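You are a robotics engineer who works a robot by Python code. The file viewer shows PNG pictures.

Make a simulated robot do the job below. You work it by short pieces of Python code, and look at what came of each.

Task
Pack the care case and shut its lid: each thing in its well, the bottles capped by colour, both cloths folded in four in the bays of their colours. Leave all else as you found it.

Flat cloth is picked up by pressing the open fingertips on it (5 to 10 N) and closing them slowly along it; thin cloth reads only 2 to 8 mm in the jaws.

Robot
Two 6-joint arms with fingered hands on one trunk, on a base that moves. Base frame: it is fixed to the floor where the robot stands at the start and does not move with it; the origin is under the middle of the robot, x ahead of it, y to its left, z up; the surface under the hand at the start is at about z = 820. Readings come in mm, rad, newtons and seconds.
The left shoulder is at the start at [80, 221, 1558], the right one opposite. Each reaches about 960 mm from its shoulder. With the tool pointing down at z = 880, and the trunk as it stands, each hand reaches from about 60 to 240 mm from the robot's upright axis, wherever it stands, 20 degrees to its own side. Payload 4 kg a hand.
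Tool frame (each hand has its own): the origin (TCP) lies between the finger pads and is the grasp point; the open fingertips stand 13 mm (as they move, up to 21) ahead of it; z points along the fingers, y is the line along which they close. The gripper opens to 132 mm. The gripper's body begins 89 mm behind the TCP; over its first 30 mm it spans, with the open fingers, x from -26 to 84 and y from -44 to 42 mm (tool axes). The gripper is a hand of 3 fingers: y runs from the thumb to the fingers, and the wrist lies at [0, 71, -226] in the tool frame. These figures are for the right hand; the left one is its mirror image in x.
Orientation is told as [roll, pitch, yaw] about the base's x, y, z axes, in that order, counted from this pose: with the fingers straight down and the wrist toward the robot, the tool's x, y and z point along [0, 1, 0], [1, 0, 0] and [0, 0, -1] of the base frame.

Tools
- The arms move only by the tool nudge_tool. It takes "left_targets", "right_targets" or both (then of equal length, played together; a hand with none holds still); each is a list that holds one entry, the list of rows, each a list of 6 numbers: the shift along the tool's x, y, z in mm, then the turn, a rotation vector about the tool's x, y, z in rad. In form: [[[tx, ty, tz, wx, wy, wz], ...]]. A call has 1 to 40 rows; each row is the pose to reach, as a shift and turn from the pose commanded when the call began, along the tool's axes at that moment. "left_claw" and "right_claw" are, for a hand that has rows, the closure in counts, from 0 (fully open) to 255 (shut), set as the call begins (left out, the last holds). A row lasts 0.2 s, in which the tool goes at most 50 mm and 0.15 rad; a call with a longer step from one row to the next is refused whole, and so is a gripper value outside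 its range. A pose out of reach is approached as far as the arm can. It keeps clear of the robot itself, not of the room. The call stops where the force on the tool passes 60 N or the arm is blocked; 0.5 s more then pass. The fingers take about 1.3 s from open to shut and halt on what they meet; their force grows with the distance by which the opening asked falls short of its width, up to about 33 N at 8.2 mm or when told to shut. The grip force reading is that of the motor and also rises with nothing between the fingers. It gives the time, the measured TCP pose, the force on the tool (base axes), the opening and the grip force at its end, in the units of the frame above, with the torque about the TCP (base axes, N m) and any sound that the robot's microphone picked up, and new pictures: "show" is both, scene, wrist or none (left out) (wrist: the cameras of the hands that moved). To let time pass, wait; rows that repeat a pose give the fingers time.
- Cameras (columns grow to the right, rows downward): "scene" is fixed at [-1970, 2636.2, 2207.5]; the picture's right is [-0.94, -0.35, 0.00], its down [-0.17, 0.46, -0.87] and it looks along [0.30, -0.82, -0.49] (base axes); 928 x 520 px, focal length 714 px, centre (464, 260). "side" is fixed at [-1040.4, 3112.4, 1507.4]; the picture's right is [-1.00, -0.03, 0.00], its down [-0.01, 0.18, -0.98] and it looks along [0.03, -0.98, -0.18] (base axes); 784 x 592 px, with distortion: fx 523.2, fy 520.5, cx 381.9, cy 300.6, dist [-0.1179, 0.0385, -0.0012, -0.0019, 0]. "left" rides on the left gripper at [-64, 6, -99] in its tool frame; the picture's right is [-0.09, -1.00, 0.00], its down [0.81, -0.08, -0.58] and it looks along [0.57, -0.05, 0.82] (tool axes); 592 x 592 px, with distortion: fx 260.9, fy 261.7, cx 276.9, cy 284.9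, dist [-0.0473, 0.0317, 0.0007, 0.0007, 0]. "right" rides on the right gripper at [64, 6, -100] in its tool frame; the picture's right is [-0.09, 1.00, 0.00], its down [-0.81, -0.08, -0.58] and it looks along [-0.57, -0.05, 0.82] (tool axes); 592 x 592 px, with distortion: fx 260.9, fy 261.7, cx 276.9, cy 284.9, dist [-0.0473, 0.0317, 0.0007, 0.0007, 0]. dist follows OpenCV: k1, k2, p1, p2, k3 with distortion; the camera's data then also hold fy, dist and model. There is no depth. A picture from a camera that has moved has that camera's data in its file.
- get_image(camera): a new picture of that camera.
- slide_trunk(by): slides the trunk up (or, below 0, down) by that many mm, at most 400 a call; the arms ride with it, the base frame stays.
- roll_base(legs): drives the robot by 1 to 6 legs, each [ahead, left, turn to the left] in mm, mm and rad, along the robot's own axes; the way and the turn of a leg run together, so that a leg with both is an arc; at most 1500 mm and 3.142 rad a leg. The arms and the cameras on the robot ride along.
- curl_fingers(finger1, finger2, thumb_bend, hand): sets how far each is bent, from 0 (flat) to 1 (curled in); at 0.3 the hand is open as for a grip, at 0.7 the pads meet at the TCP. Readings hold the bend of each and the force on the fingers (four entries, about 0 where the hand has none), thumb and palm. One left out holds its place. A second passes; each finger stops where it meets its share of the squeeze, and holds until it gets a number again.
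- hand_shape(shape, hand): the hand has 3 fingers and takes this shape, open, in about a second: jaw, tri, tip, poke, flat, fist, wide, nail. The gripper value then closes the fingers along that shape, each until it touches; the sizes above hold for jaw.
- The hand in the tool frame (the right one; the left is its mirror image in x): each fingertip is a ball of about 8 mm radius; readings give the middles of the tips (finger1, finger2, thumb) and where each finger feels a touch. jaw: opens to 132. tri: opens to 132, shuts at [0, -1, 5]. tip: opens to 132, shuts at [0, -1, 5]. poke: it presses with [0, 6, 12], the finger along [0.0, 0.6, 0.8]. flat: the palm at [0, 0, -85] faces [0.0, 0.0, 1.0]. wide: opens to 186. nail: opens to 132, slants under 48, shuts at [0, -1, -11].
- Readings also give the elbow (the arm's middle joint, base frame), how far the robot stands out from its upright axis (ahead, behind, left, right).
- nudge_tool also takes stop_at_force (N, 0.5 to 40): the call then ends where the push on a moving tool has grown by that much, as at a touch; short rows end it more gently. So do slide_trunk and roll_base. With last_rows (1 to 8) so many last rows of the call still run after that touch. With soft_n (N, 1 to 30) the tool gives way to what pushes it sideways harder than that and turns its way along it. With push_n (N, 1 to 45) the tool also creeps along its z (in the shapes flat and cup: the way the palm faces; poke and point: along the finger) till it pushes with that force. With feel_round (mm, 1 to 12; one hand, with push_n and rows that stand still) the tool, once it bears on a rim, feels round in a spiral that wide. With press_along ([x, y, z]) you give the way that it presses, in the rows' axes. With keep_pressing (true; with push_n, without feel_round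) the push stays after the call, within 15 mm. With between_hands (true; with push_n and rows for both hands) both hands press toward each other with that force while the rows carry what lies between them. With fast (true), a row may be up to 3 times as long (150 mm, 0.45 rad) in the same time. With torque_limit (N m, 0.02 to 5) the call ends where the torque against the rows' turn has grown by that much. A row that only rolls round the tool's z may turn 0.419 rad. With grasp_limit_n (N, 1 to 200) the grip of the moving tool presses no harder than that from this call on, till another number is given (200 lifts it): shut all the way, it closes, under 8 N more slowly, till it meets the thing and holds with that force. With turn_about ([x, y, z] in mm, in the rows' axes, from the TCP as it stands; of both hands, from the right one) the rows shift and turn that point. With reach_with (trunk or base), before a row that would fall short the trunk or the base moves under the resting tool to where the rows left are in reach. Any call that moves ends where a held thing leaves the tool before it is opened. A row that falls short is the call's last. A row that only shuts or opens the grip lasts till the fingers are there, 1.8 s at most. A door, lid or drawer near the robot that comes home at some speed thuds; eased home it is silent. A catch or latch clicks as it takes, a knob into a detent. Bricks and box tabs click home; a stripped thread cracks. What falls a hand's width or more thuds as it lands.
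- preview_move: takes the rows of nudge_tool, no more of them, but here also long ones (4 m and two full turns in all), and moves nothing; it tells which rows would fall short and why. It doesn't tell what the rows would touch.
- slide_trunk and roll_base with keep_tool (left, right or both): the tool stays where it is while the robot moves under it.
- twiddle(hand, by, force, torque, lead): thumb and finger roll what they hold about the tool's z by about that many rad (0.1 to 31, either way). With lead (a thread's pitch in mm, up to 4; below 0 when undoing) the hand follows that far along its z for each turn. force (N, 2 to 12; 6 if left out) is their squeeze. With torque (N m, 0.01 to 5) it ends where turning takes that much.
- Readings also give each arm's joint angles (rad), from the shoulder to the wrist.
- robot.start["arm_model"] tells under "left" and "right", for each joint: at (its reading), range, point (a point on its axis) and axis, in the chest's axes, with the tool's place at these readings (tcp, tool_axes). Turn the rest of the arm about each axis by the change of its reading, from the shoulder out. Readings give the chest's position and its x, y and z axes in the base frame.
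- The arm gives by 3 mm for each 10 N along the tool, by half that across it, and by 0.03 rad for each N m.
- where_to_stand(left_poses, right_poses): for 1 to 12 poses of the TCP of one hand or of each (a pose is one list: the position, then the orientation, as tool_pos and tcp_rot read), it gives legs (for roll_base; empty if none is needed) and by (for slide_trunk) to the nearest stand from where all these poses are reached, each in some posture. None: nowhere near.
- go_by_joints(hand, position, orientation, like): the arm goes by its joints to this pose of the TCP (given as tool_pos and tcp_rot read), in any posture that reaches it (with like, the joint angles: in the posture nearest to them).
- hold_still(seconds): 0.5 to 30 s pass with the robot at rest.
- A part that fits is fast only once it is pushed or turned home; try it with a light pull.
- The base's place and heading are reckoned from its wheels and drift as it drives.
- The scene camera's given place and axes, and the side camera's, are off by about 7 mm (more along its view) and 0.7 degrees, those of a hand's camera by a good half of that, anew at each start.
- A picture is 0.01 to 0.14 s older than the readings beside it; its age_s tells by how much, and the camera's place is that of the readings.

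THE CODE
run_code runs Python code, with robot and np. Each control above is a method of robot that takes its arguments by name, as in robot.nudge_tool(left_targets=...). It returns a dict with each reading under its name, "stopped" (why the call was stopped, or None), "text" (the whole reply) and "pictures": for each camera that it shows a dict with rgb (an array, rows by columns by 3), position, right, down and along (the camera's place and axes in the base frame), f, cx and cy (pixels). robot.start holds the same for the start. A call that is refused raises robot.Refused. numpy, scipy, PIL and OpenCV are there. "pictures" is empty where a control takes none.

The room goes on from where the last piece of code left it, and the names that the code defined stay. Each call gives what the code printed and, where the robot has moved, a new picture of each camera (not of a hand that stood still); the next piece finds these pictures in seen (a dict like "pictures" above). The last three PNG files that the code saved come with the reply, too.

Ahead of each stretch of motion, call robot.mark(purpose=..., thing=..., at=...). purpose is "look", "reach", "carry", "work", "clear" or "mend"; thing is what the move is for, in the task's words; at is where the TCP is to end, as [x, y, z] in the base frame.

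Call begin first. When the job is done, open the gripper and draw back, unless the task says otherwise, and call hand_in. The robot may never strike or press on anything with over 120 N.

Request:
begin()

```text
The code runs in /workdir/runs/start0.
clock: 0.0
left_tool_pos: [600.6, 221.1, 942.0]
left_tcp_rot: [-0.001, -0.001, 0.001]
left_wrist_force: [-0.1, 0.4, 0.5]
left_moment: [0.01, -0.02, -0.02]
left_gripper_width: 131.9
left_grasp_force: 0.0
left_shape: jaw
left_bend: [0.3, 0.3, 0.3]
left_finger forces: [0.0, 0.0, 0.0, 0.1, 0.0, 0.0]
left_fingertips: [[-12.6, 74.1, 5.6], [12.1, 73.8, 4.9], [0.4, -74.7, 3.8]]
left_joint angles: [0.0, 0.674, 0.0, 0.656, 0.0, -2.023, 0.0]
left_elbow: [345.2, 224.3, 1289.4]
right_tool_pos: [601.1, -220.6, 942.5]
right_tcp_rot: [-0.001, 0.002, 0.0]
right_wrist_force: [0.0, -0.4, -0.2]
right_moment: [0.0, 0.0, -0.01]
right_gripper_width: 131.6
right_grasp_force: 0.1
right_shape: jaw
right_bend: [0.3, 0.3, 0.3]
right_finger forces: [0.0, 0.0, 0.0, 0.0, 0.0, 0.1]
right_fingertips: [[11.9, 74.5, 5.5], [-11.1, 73.7, 4.7], [-0.3, -73.7, 3.8]]
right_joint angles: [0.0, 0.675, 0.0, 0.651, 0.0, -2.023, 0.0]
right_elbow: [344.8, -218.9, 1291.3]
trunk travel left (down, up): [-811.0, 29.0]
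robot x, y, heading: [1.0, -0.6, -0.002]
stands out: [726.0, 290.0, 293.0, 293.0]
chest position: [5.7, -0.2, 1558.9]
chest axes: [[1.0, 0.0, -0.0036], [0.0, 1.0, 0.0], [0.0036, 0.0, 1.0]]
at 0 s; pictures: scene, right, left, side
```

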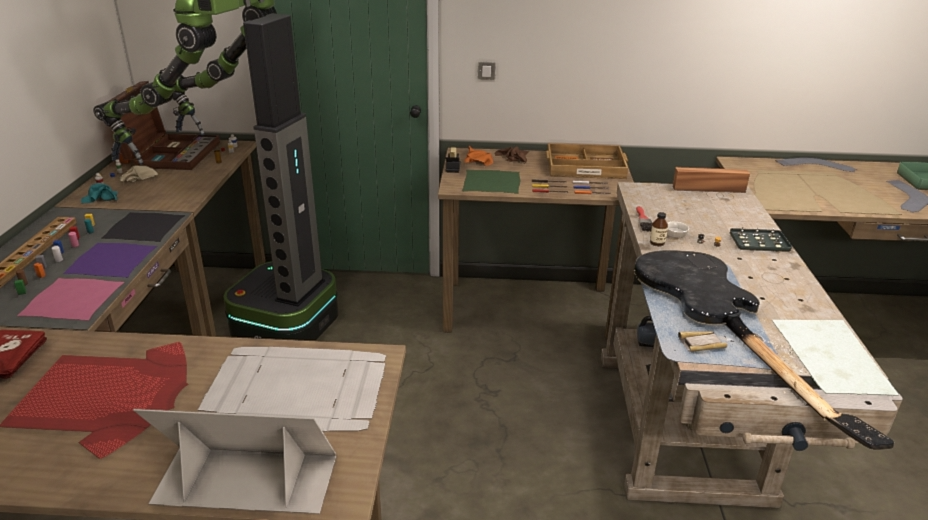

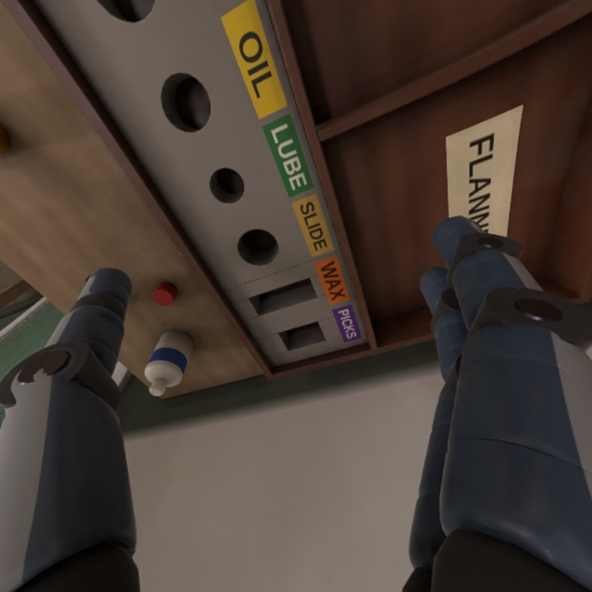

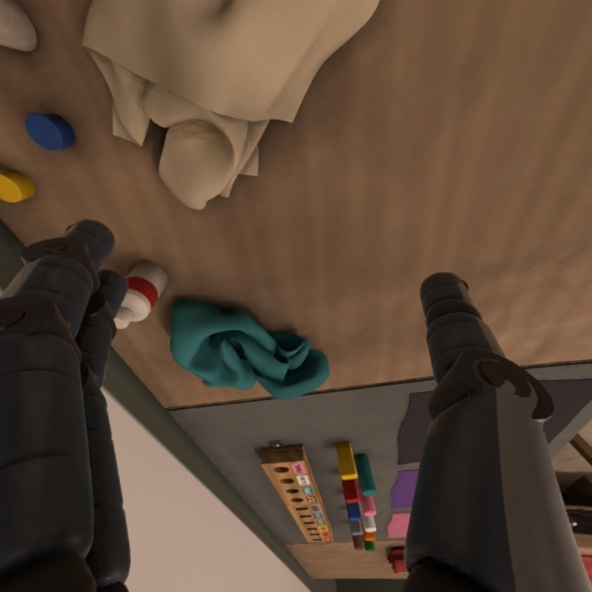

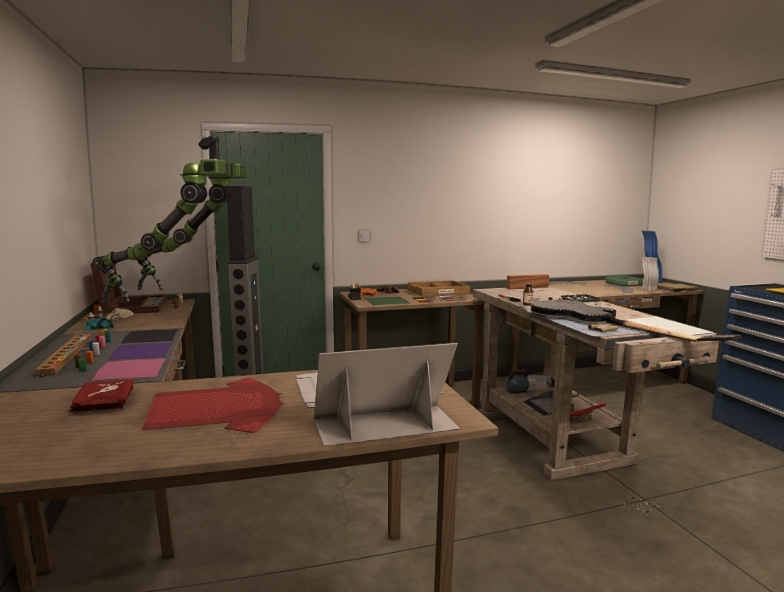

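```python
import numpy as np, cv2, json, time
from PIL import Image
print(robot.start.keys())
for k,v in robot.start.items():
    if k not in ('pictures','text'): print(k, v)
P=robot.start['pictures']
for k,p in P.items():
    print(k,{a:b for a,b in p.items() if a!='rgb'})
def crop(p,x0,y0,x1,y1,s,name):
    im=Image.fromarray(p['rgb'][y0:y1,x0:x1]).resize((int((x1-x0)*s),int((y1-y0)*s)),Image.LANCZOS); im.save(name)
crop(P['scene'],40,60,280,240,5,'a.png')
crop(P['side'],60,230,220,350,7,'b.png')
print([m for m in dir(robot) if not m.startswith('_')])
```

```text
dict_keys(['stopped', 'text', 'clock', 'left_tool_pos', 'left_tcp_rot', 'left_wrist_force', 'left_moment', 'left_gripper_width', 'left_grasp_force', 'left_shape', 'left_bend', 'left_finger forces', 'left_fingertips', 'left_joint angles', 'left_elbow', 'right_tool_pos', 'right_tcp_rot', 'right_wrist_force', 'right_moment', 'right_gripper_width', 'right_grasp_force', 'right_shape', 'right_bend', 'right_finger forces', 'right_fingertips', 'right_joint angles', 'right_elbow', 'trunk travel left (down, up)', 'robot x, y, heading', 'stands out', 'chest position', 'chest axes', 'pictures', 'arm_model'])
stopped None
clock 0.0
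left_tool_pos [600.6, 221.1, 942.0]
left_tcp_rot [-0.001, -0.001, 0.001]
left_wrist_force [-0.1, 0.4, 0.5]
left_moment [0.01, -0.02, -0.02]
left_gripper_width 131.9
left_grasp_force 0.0
left_shape jaw
left_bend [0.3, 0.3, 0.3]
left_finger forces [0.0, 0.0, 0.0, 0.1, 0.0, 0.0]
left_fingertips [[-12.6, 74.1, 5.6], [12.1, 73.8, 4.9], [0.4, -74.7, 3.8]]
left_joint angles [0.0, 0.674, 0.0, 0.656, 0.0, -2.023, 0.0]
left_elbow [345.2, 224.3, 1289.4]
right_tool_pos [601.1, -220.6, 942.5]
right_tcp_rot [-0.001, 0.002, 0.0]
right_wrist_force [0.0, -0.4, -0.2]
right_moment [0.0, 0.0, -0.01]
right_gripper_width 131.6
right_grasp_force 0.1
right_shape jaw
right_bend [0.3, 0.3, 0.3]
right_finger forces [0.0, 0.0, 0.0, 0.0, 0.0, 0.1]
right_fingertips [[11.9, 74.5, 5.5], [-11.1, 73.7, 4.7], [-0.3, -73.7, 3.8]]
right_joint angles [0.0, 0.675, 0.0, 0.651, 0.0, -2.023, 0.0]
right_elbow [344.8, -218.9, 1291.3]
trunk travel left (down, up) [-811.0, 29.0]
robot x, y, heading [1.0, -0.6, -0.002]
stands out [726.0, 290.0, 293.0, 293.0]
chest position [5.7, -0.2, 1558.9]
chest axes [[1.0, 0.0, -0.0036], [0.0, 1.0, 0.0], [0.0036, 0.0, 1.0]]
arm_model {'left': {'at': [0.00035, 0.6737, 0.0, 0.65624, 0.00017, -2.02353, 0.00017], 'range': [[-1.8675, 1.8675], [-1.15192, 2.16421], [0.0, 0.0], [0.03491, 2.56563], [-2.86234, 2.86234], [-2.00713, 2.00713], [-3.00197, 3.00197]], 'point': [[74.0, 220.8, 104.0], [74.4, 220.8, 0.4], [144.9, 220.9, -87.3], [339.0, 220.9, -268.0], [436.4, 221.0, -330.7], [662.5, 221.0, -385.3], [617.9, 221.0, -439.3]], 'axis': [[-0.0036, 0.0, 1.0], [0.0003, -1.0, 0.0], [0.0, 0.0, 0.0], [0.0003, -1.0, 0.0], [-0.972, -0.0003, 0.235], [0.0004, -1.0, 0.0003], [0.6365, 0.0004, 0.7713]], 'slides': [False, False, False, False, False, False, False], 'tcp': [593.6, 220.9, -611.5], 'tool_axes':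 [[-0.0004, 1.0, -0.0002], [1.0, 0.0004, 0.0082], [0.0082, -0.0002, -1.0]]}, 'right': {'at': [0.0, 0.67632, 0.0, 0.65153, 0.0, -2.02371, 0.0], 'range': [[-1.8675, 1.8675], [-1.15192, 2.16421], [0.0, 0.0], [0.03491, 2.56563], [-2.86234, 2.86234], [-2.00713, 2.00713], [-3.00197, 3.00197]], 'point': [[74.0, -220.8, 104.0], [74.4, -220.8, 0.4], [145.1, -220.8, -87.1], [339.7, -220.8, -267.3], [437.0, -220.8, -330.2], [662.9, -220.8, -385.3], [618.3, -220.8, -439.2]], 'axis': [[0.0036, 0.0, -1.0], [0.0, -1.0, 0.0], [0.0, 0.0, 0.0], [0.0, -1.0, 0.0], [0.9715, 0.0, -0.2371], [0.0, -1.0, 0.0001], [-0.6382, 0.0, -0.7699]], 'slides': [False, False, False, False, False, False, False], 'tcp': [593.6, -220.8, -611.3], 'tool_axes': [[0.0, 1.0, -0.0001], [1.0, 0.0, 0.0059], [0.0059, -0.0001, -1.0]]}}
scene {'position': array([-1970. ,  2636.2,  2207.5]), 'right': array([-0.9384, -0.3456,  0.    ]), 'down': array([-0.1708,  0.4639, -0.8693]), 'along': array([ 0.3004, -0.8157, -0.4943]), 'f': 714.3, 'cx': 464.0, 'cy': 260.0, 'age_s': 0.015}
right {'position': array([ 606.2, -158.5, 1041.5]), 'right': array([ 0.9958, -0.0915, -0.0011]), 'down': array([-0.0742, -0.8149,  0.5747]), 'along': array([-0.0535, -0.5723, -0.8183]), 'f': 260.9, 'cx': 276.9, 'cy': 284.9, 'fy': 261.7, 'dist': array([-0.0473,  0.0317,  0.0007,  0.0007,  0.    ]), 'model': 'radial', 'age_s': 0.028}
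left {'position': array([ 606.4,  155.6, 1043.1]), 'right': array([-9.957e-01, -9.340e-02,  3.000e-04]), 'down': array([-0.0763,  0.8149,  0.5745]), 'along': array([-0.054 ,  0.572 , -0.8185]), 'f': 260.9, 'cx': 276.9, 'cy': 284.9, 'fy': 261.7, 'dist': array([-0.0473,  0.0317,  0.0007,  0.0007,  0.    ]), 'model': 'radial', 'age_s': 0.038}
side {'position': array([-1040.4,  3112.4,  1507.4]), 'right': array([-0.9996, -0.0277,  0.    ]), 'down': array([-0.005 ,  0.1809, -0.9835]), 'along': array([ 0.0272, -0.9831, -0.181 ]), 'f': 523.2, 'cx': 381.9, 'cy': 300.6, 'fy': 520.5, 'dist': array([-0.1179,  0.0385, -0.0012, -0.0019,  0.    ]), 'model': 'radial', 'age_s': 0.024}
['Refused', 'start']
at 0 s; pictures: a.png, b.png
```

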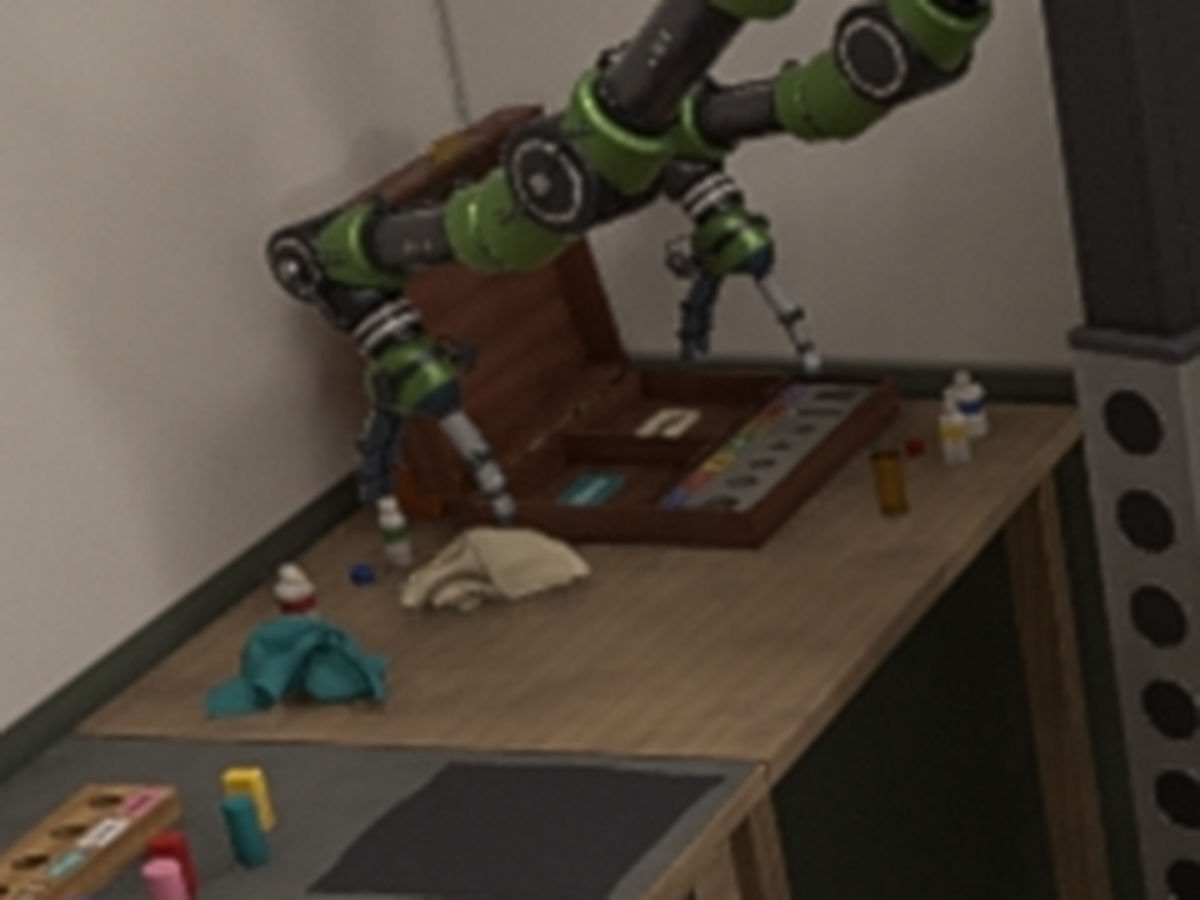

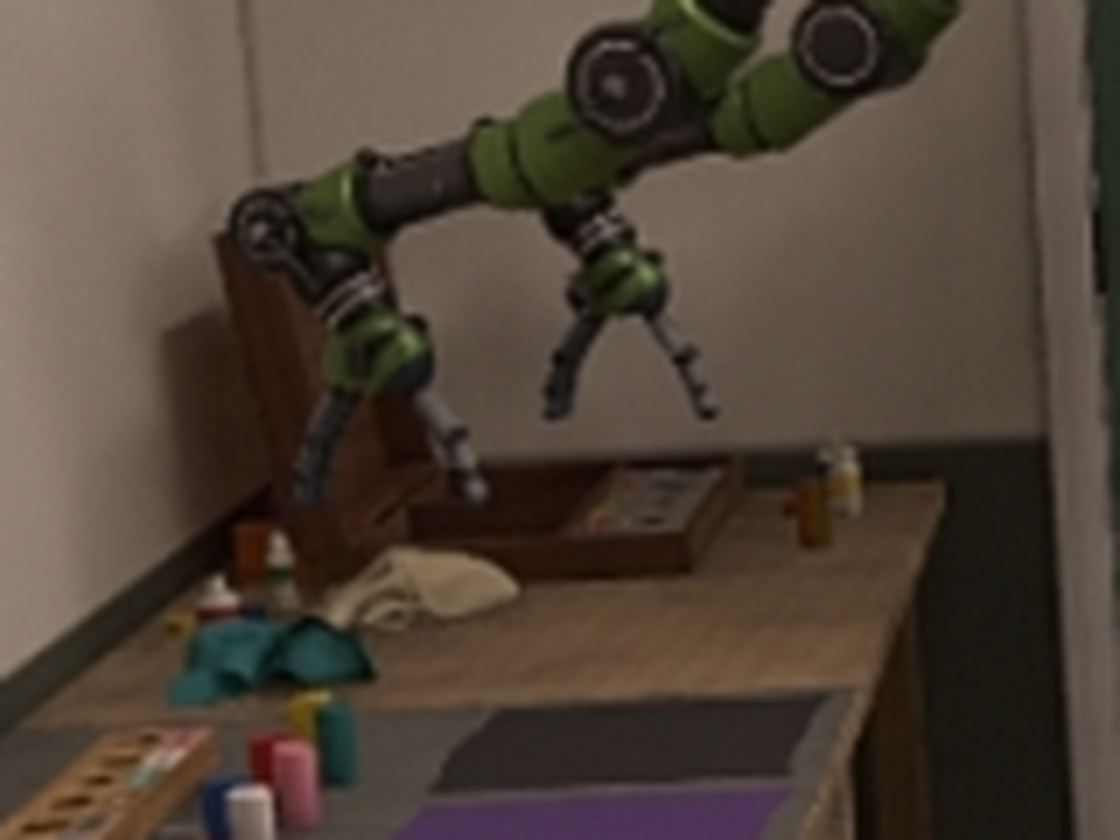

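```python
from scipy.spatial.transform import Rotation as Rot
def camK(p):
    return np.array([[p['f'],0,p['cx']],[0,p.get('fy',p['f']),p['cy']],[0,0,1.]]), np.array(p.get('dist',np.zeros(5)),float)
def camR(p):
    M=np.array([p['right'],p['down'],p['along']],float)
    u,s,vt=np.linalg.svd(M); return u@vt
def proj(p,X):
    X=np.atleast_2d(np.array(X,float)); K,d=camK(p)
    Xc=(X-p['position'])@camR(p).T
    z=np.maximum(Xc[:,2],1e-6); x=Xc[:,0]/z; y=Xc[:,1]/z
    r2=x*x+y*y; rad=1+d[0]*r2+d[1]*r2*r2+d[4]*r2**3
    xd=x*rad+2*d[2]*x*y+d[3]*(r2+2*x*x); yd=y*rad+d[2]*(r2+2*y*y)+2*d[3]*x*y
    uv=np.stack([K[0,0]*xd+K[0,2],K[1,1]*yd+K[1,2]],1)
    uv[Xc[:,2]<=0]=-1e4
    return uv
def ray(p,uv):
    K,d=camK(p); uv=np.array(uv,float).reshape(-1,1,2)
    n=cv2.undistortPointsIter(uv,K,d,None,None,(cv2.TERM_CRITERIA_COUNT|cv2.TERM_CRITERIA_EPS,50,1e-9)).reshape(-1,2)
    v=np.c_[n,np.ones(len(n))]@camR(p); return v/np.linalg.norm(v,axis=1,keepdims=True)
def onz(p,uv,z=820):
    v=ray(p,uv); t=(z-p['position'][2])/v[:,2]; return np.squeeze(p['position']+v*t[:,None])
def tri(obs):
    A=np.zeros((3,3));b=np.zeros(3)
    for p,uv in obs:
        v=ray(p,uv)[0]; M=np.eye(3)-np.outer(v,v); A+=M; b+=M@p['position']
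    X=np.linalg.solve(A,b)
    return X,[np.round(proj(p,X)[0]-uv,1).tolist() for p,uv in obs]
from PIL import ImageDraw
def ortho(p,x0,x1,y0,y1,z=820,s=1.5,name=None,grid=50):
    # image: up = +x, left = +y
    xs=x1-np.arange(int((x1-x0)*s))/s; ys=y1-np.arange(int((y1-y0)*s))/s
    Xg,Yg=np.meshgrid(xs,ys,indexing='ij')
    uv=proj(p,np.stack([Xg.ravel(),Yg.ravel(),np.full(Xg.size,z)],1)).reshape(Xg.shape+(2,)).astype(np.float32)
    im=cv2.remap(p['rgb'],uv[...,0],uv[...,1],cv2.INTER_CUBIC)
    if name is None: return im
    return gridsave(im,x0,x1,y0,y1,s,name,grid)
def gridsave(im,x0,x1,y0,y1,s,name,grid=50,gain=1.0):
    im=np.clip(255*(im/255.)**0.75*gain,0,255).astype(np.uint8)
    I=Image.fromarray(im); D=ImageDraw.Draw(I,'RGBA')
    if grid:
        for x in range(int(np.ceil(x0/grid)*grid),int(x1)+1,grid):
            r=(x1-x)*s; D.line([(0,r),(I.width,r)],fill=(255,255,255,60)); D.text((2,r),str(x),fill=(255,255,0,255))
        for y in range(int(np.ceil(y0/grid)*grid),int(y1)+1,grid):
            c=(y1-y)*s; D.line([(c,0),(c,I.height)],fill=(255,255,255,60)); D.text((c+2,2),str(y),fill=(0,255,255,255))
    I.save(name); return I
def zoom(p,x0,y0,x1,y1,s,name,step=20,gamma=0.75):
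    a=p['rgb'][y0:y1,x0:x1]; a=np.clip(255*(a/255.)**gamma,0,255).astype(np.uint8)
    I=Image.fromarray(a).resize((int((x1-x0)*s),int((y1-y0)*s)),Image.BICUBIC); D=ImageDraw.Draw(I,'RGBA')
    if step:
        for u in range(int(np.ceil(x0/step)*step),x1,step):
            c=(u-x0+0.5)*s; D.line([(c,0),(c,I.height)],fill=(255,255,255,45)); D.text((c+2,2),str(u),fill=(0,255,255,255))
        for v in range(int(np.ceil(y0/step)*step),y1,step):
            r=(v-y0+0.5)*s; D.line([(0,r),(I.width,r)],fill=(255,255,255,45)); D.text((2,r),str(v),fill=(255,255,0,255))
    I.save(name); return I
P0=P
ortho(P['left'],250,1000,0,750,s=1.3,name='a.png')
ortho(P['right'],250,1000,-700,50,s=1.3,name='b.png')
ortho(P['scene'],200,1050,-750,750,s=0.8,name='c.png',grid=100)
```

```text
at 0 s; pictures: a.png, b.png, c.png
```

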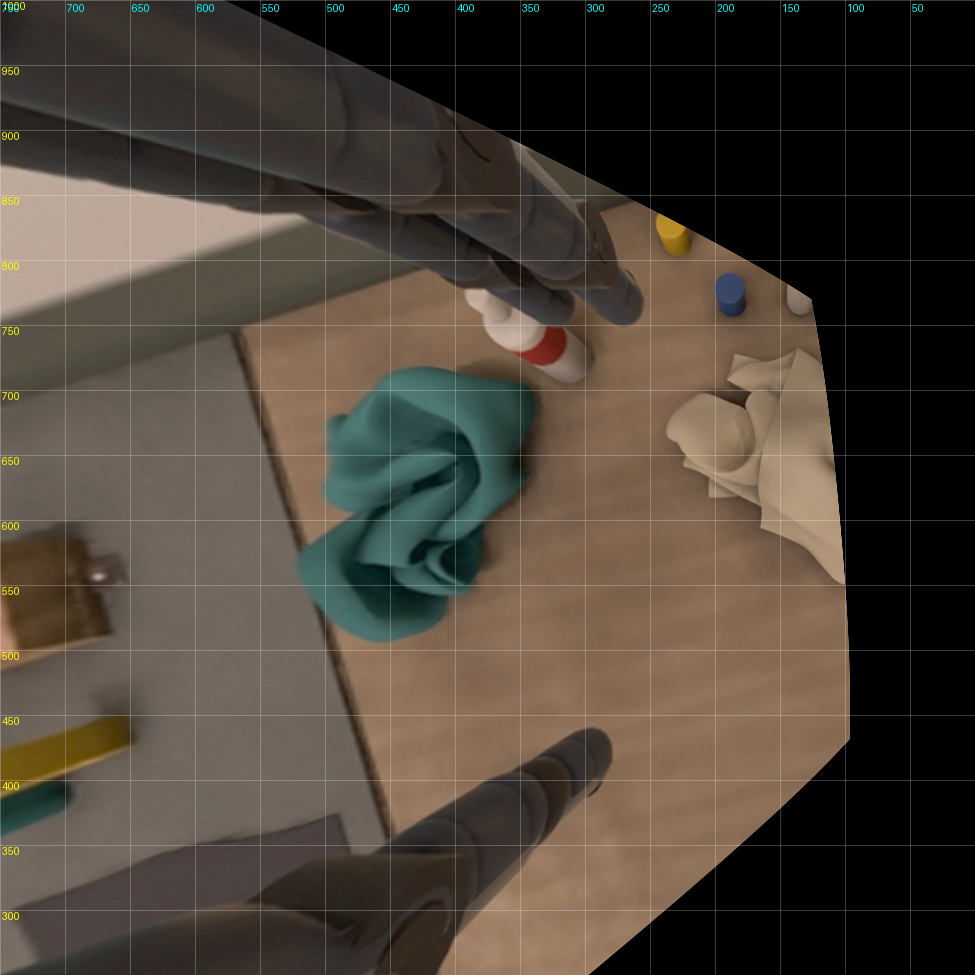

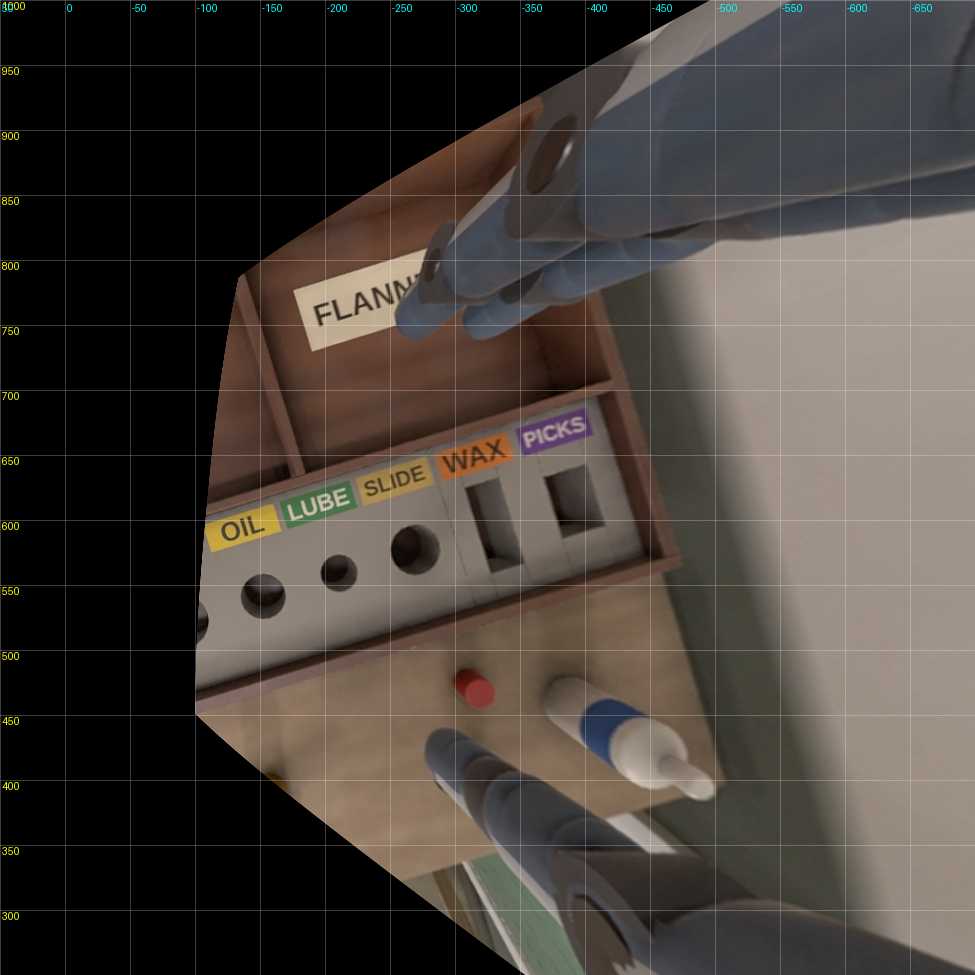

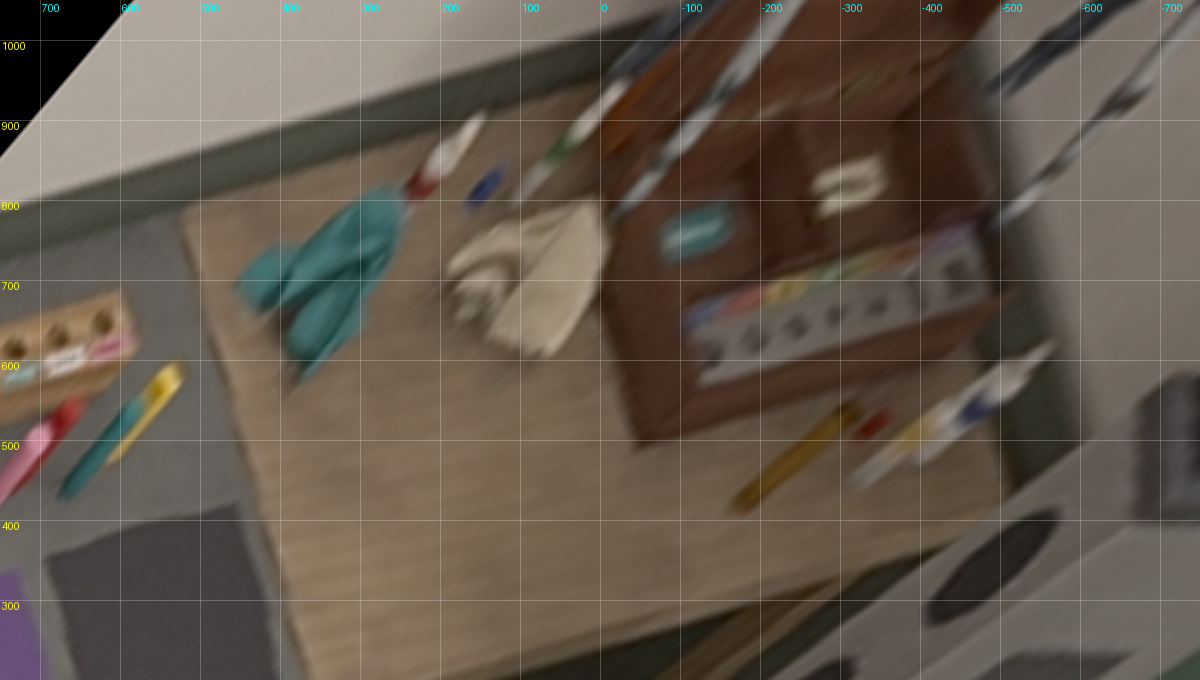

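```python
from scipy.optimize import least_squares
AM=robot.start['arm_model']
R0=np.array([[0,1,0],[1,0,0],[0,0,-1.]]).T
def rpy2R(r): return Rot.from_euler('xyz',r).as_matrix()@R0
def R2rpy(R): return Rot.from_matrix(R@R0.T).as_euler('xyz')
def rod(a,t):
    a=np.array(a,float); n=np.linalg.norm(a)
    if n<1e-9: return np.eye(3)
    a=a/n; K=np.array([[0,-a[2],a[1]],[a[2],0,-a[0]],[-a[1],a[0],0]])
    return np.eye(3)+np.sin(t)*K+(1-np.cos(t))*K@K
def fk(h,q):
    m=AM[h]; R=np.eye(3); t=np.zeros(3); pts=[]; axs=[]
    for i in range(7):
        p=np.array(m['point'][i]); pts.append(R@p+t); axs.append(R@np.array(m['axis'][i]))
        Ri=rod(m['axis'][i],q[i]-m['at'][i]); ti=p-Ri@p
        t=R@ti+t; R=R@Ri
    return R@np.array(m['tcp'])+t, R@np.array(m['tool_axes']).T, np.array(pts), np.array(axs)
IDX=[0,1,3,4,5,6]
def ik(h,p,R,q0,it=60):
    q=np.array(q0,float).copy(); rg=np.array(AM[h]['range'])
    for _ in range(it):
        pp,RR,pts,axs=fk(h,q)
        e=np.r_[(p-pp)/300,Rot.from_matrix(R@RR.T).as_rotvec()]
        if np.linalg.norm(e)<1e-4: break
        J=np.array([np.r_[np.cross(axs[i],pp-pts[i])/300,axs[i]] for i in IDX]).T
        dq=J.T@np.linalg.solve(J@J.T+1e-4*np.eye(6),e)
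        dq*=min(1,0.4/np.abs(dq).max())
        q[IDX]+=dq; q=np.clip(q,rg[:,0],rg[:,1])
    return q,np.linalg.norm(e)
def margin(h,q):
    rg=np.array(AM[h]['range']); return np.minimum(q-rg[:,0],rg[:,1]-q)[IDX].min()
def ikall(h,p,R):
    sols=[]
    for j5 in (-2,-0.7,0.7,2):
        for j6 in (-1.2,1.2):
            for j7 in (-2,0,2):
                q,e=ik(h,p,R,[0,0.6,0,0.9,j5,j6,j7],40)
                if e<2e-3 and not any(np.abs(q-s).max()<0.05 for s in sols): sols.append(q)
    return sols
C=np.array(robot.start['chest position'])
np.set_printoptions(precision=2,suppress=True,linewidth=170)
for yaw in (0,45,90,135,170,-45,-90,-135,-170):
    for pos in ([450,-220,850],[650,-220,850]):
        s=ikall('right',np.array(pos)-C,rpy2R([0,0,np.radians(yaw)]))
        print(yaw,pos,[np.round(q[IDX],2).tolist() for q in s])
```

```text
0 [450, -220, 850] [[-0.0, 0.22, 1.08, 0.0, -2.0, 0.0]]
0 [650, -220, 850] []
45 [450, -220, 850] [[-0.12, 0.17, 1.15, -0.43, -1.88, -0.68], [-0.12, 0.17, 1.15, 2.71, 1.88, 2.46]]
45 [650, -220, 850] []
90 [450, -220, 850] [[-0.19, 0.03, 1.32, -0.68, -1.53, -1.29], [-0.19, 0.03, 1.32, 2.46, 1.53, 1.86]]
90 [650, -220, 850] []
135 [450, -220, 850] [[-0.16, -0.11, 1.47, -0.66, -1.02, -1.94], [-0.16, -0.11, 1.47, 2.48, 1.02, 1.2]]
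135 [650, -220, 850] [[-0.1, 0.57, 0.53, -0.78, -0.78, -1.77], [-0.1, 0.57, 0.53, 2.36, 0.78, 1.37]]
170 [450, -220, 850] [[-0.04, -0.17, 1.53, -0.22, -0.69, -2.8]]
170 [650, -220, 850] [[-0.03, 0.45, 0.74, -0.26, -0.52, -2.76]]
-45 [450, -220, 850] [[0.12, 0.16, 1.16, 0.43, -1.88, 0.68], [0.12, 0.17, 1.15, -2.71, 1.88, -2.46]]
-45 [650, -220, 850] []
-90 [450, -220, 850] [[0.19, 0.03, 1.32, 0.68, -1.52, 1.29], [0.19, 0.03, 1.32, -2.46, 1.52, -1.85]]
-90 [650, -220, 850] []
-135 [450, -220, 850] [[0.15, -0.11, 1.48, 0.66, -1.01, 1.95], [0.15, -0.11, 1.48, -2.49, 1.01, -1.19]]
-135 [650, -220, 850] [[0.09, 0.57, 0.53, 0.78, -0.78, 1.78], [0.09, 0.57, 0.53, -2.36, 0.78, -1.36]]
-170 [450, -220, 850] [[0.04, -0.17, 1.53, 0.21, -0.69, 2.81]]
-170 [650, -220, 850] [[0.02, 0.45, 0.74, 0.26, -0.52, 2.76]]
at 0 s; pictures: none, as the robot has not moved
```

```python
def avgimg(cam,n=6):
    ps=[robot.get_image(camera=cam) for _ in range(n)]
    ps=[r['pictures'][cam] for r in ps]
    p=dict(ps[-1]); p['rgb']=np.clip(np.mean([q['rgb'].astype(float) for q in ps],0),0,255).astype(np.uint8); return p
r=robot.get_image(camera='scene'); print(r.keys(), r['text'])
S0=avgimg('scene'); D0=avgimg('side')
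zoom(S0,80,70,260,215,6.5,'a.png',step=10)
zoom(D0,75,255,205,340,9,'b.png',step=10)
```

```text
dict_keys(['stopped', 'text', 'taken', 'pictures']) taken
at 0 s; pictures: a.png, b.png
```

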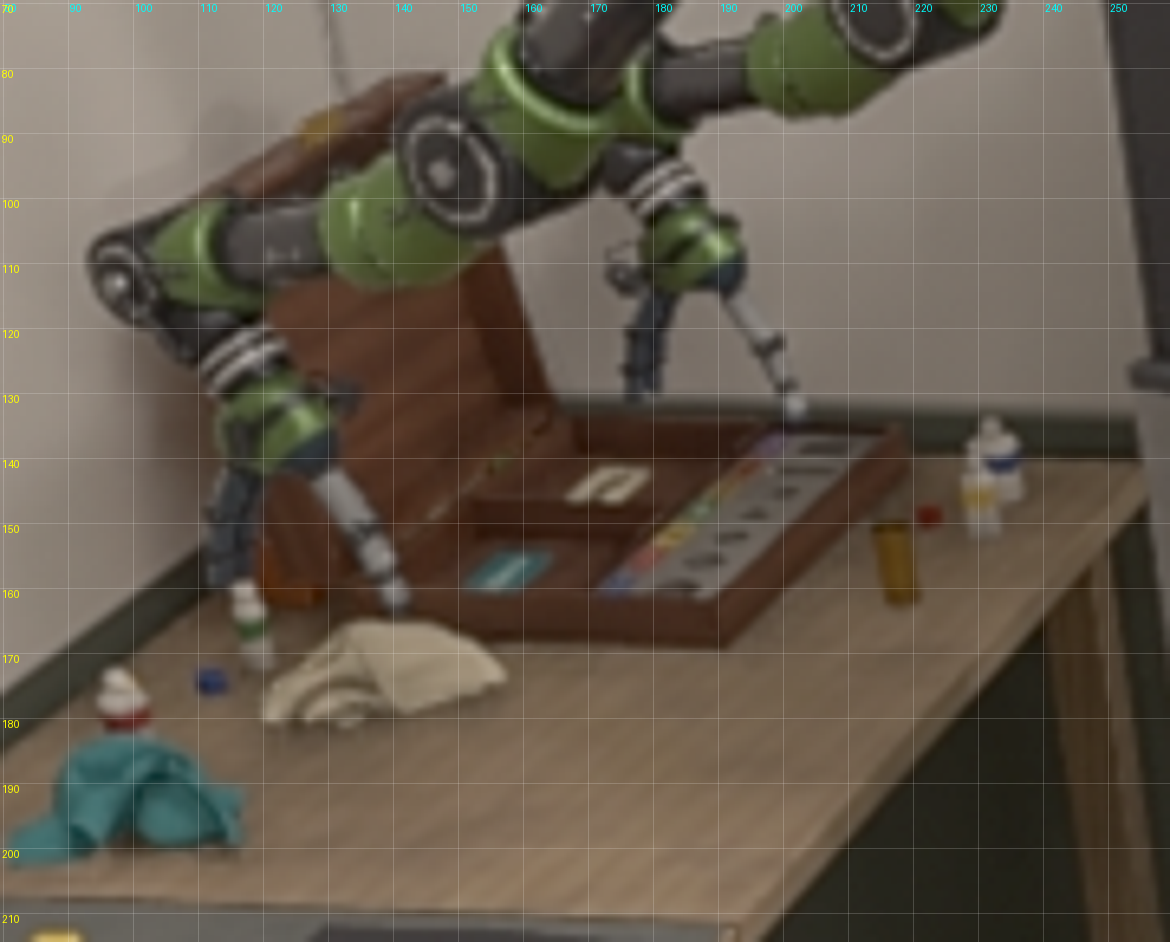

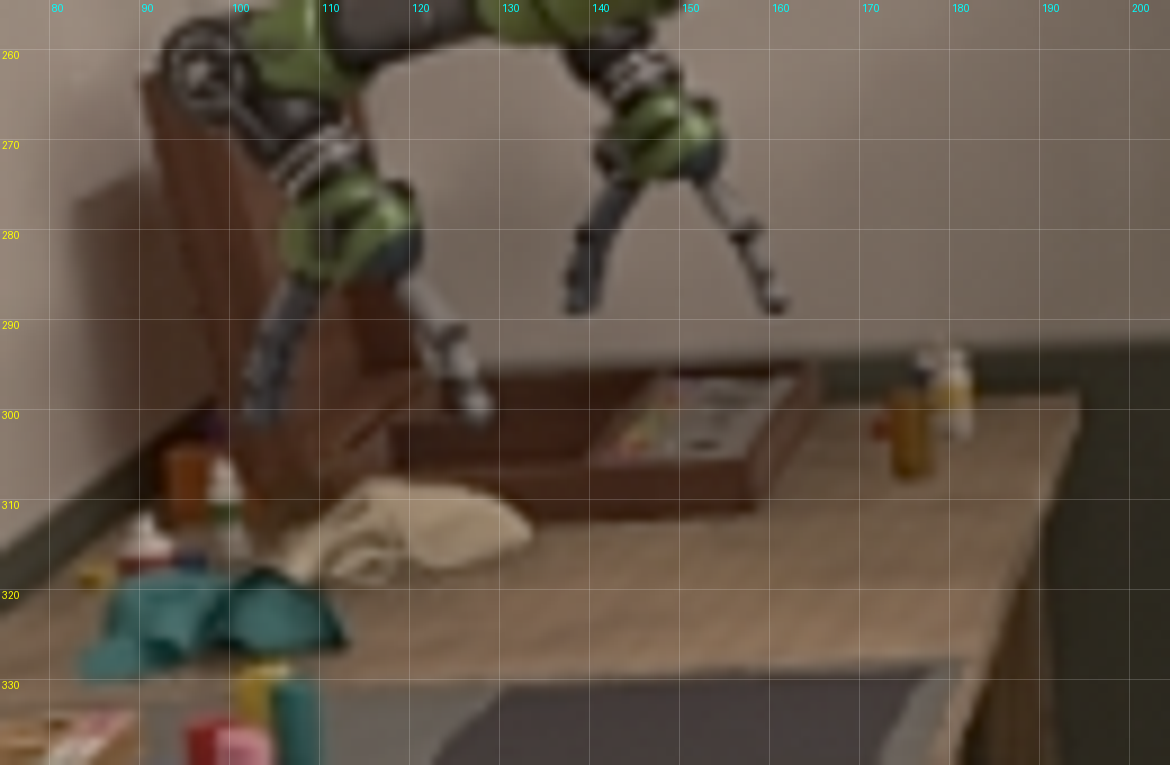

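```python
zoom(P0['right'],100,220,400,420,4,'a.png',step=20)
zoom(P0['left'],0,0,300,420,2.8,'b.png',step=20)
zoom(S0,190,0,360,350,3,'c.png',step=20)
a=onz(P0['left'],[[168,409],[420,379],[590,360]]); print(a, np.arctan2(*(a[0]-a[2])[1::-1]))
```

```text
[[742.59 568.2  820.  ]
 [373.84 454.79 820.  ]
 [174.75 391.75 820.  ]] 0.30126665301611616
at 0 s; pictures: a.png, b.png, c.png
```

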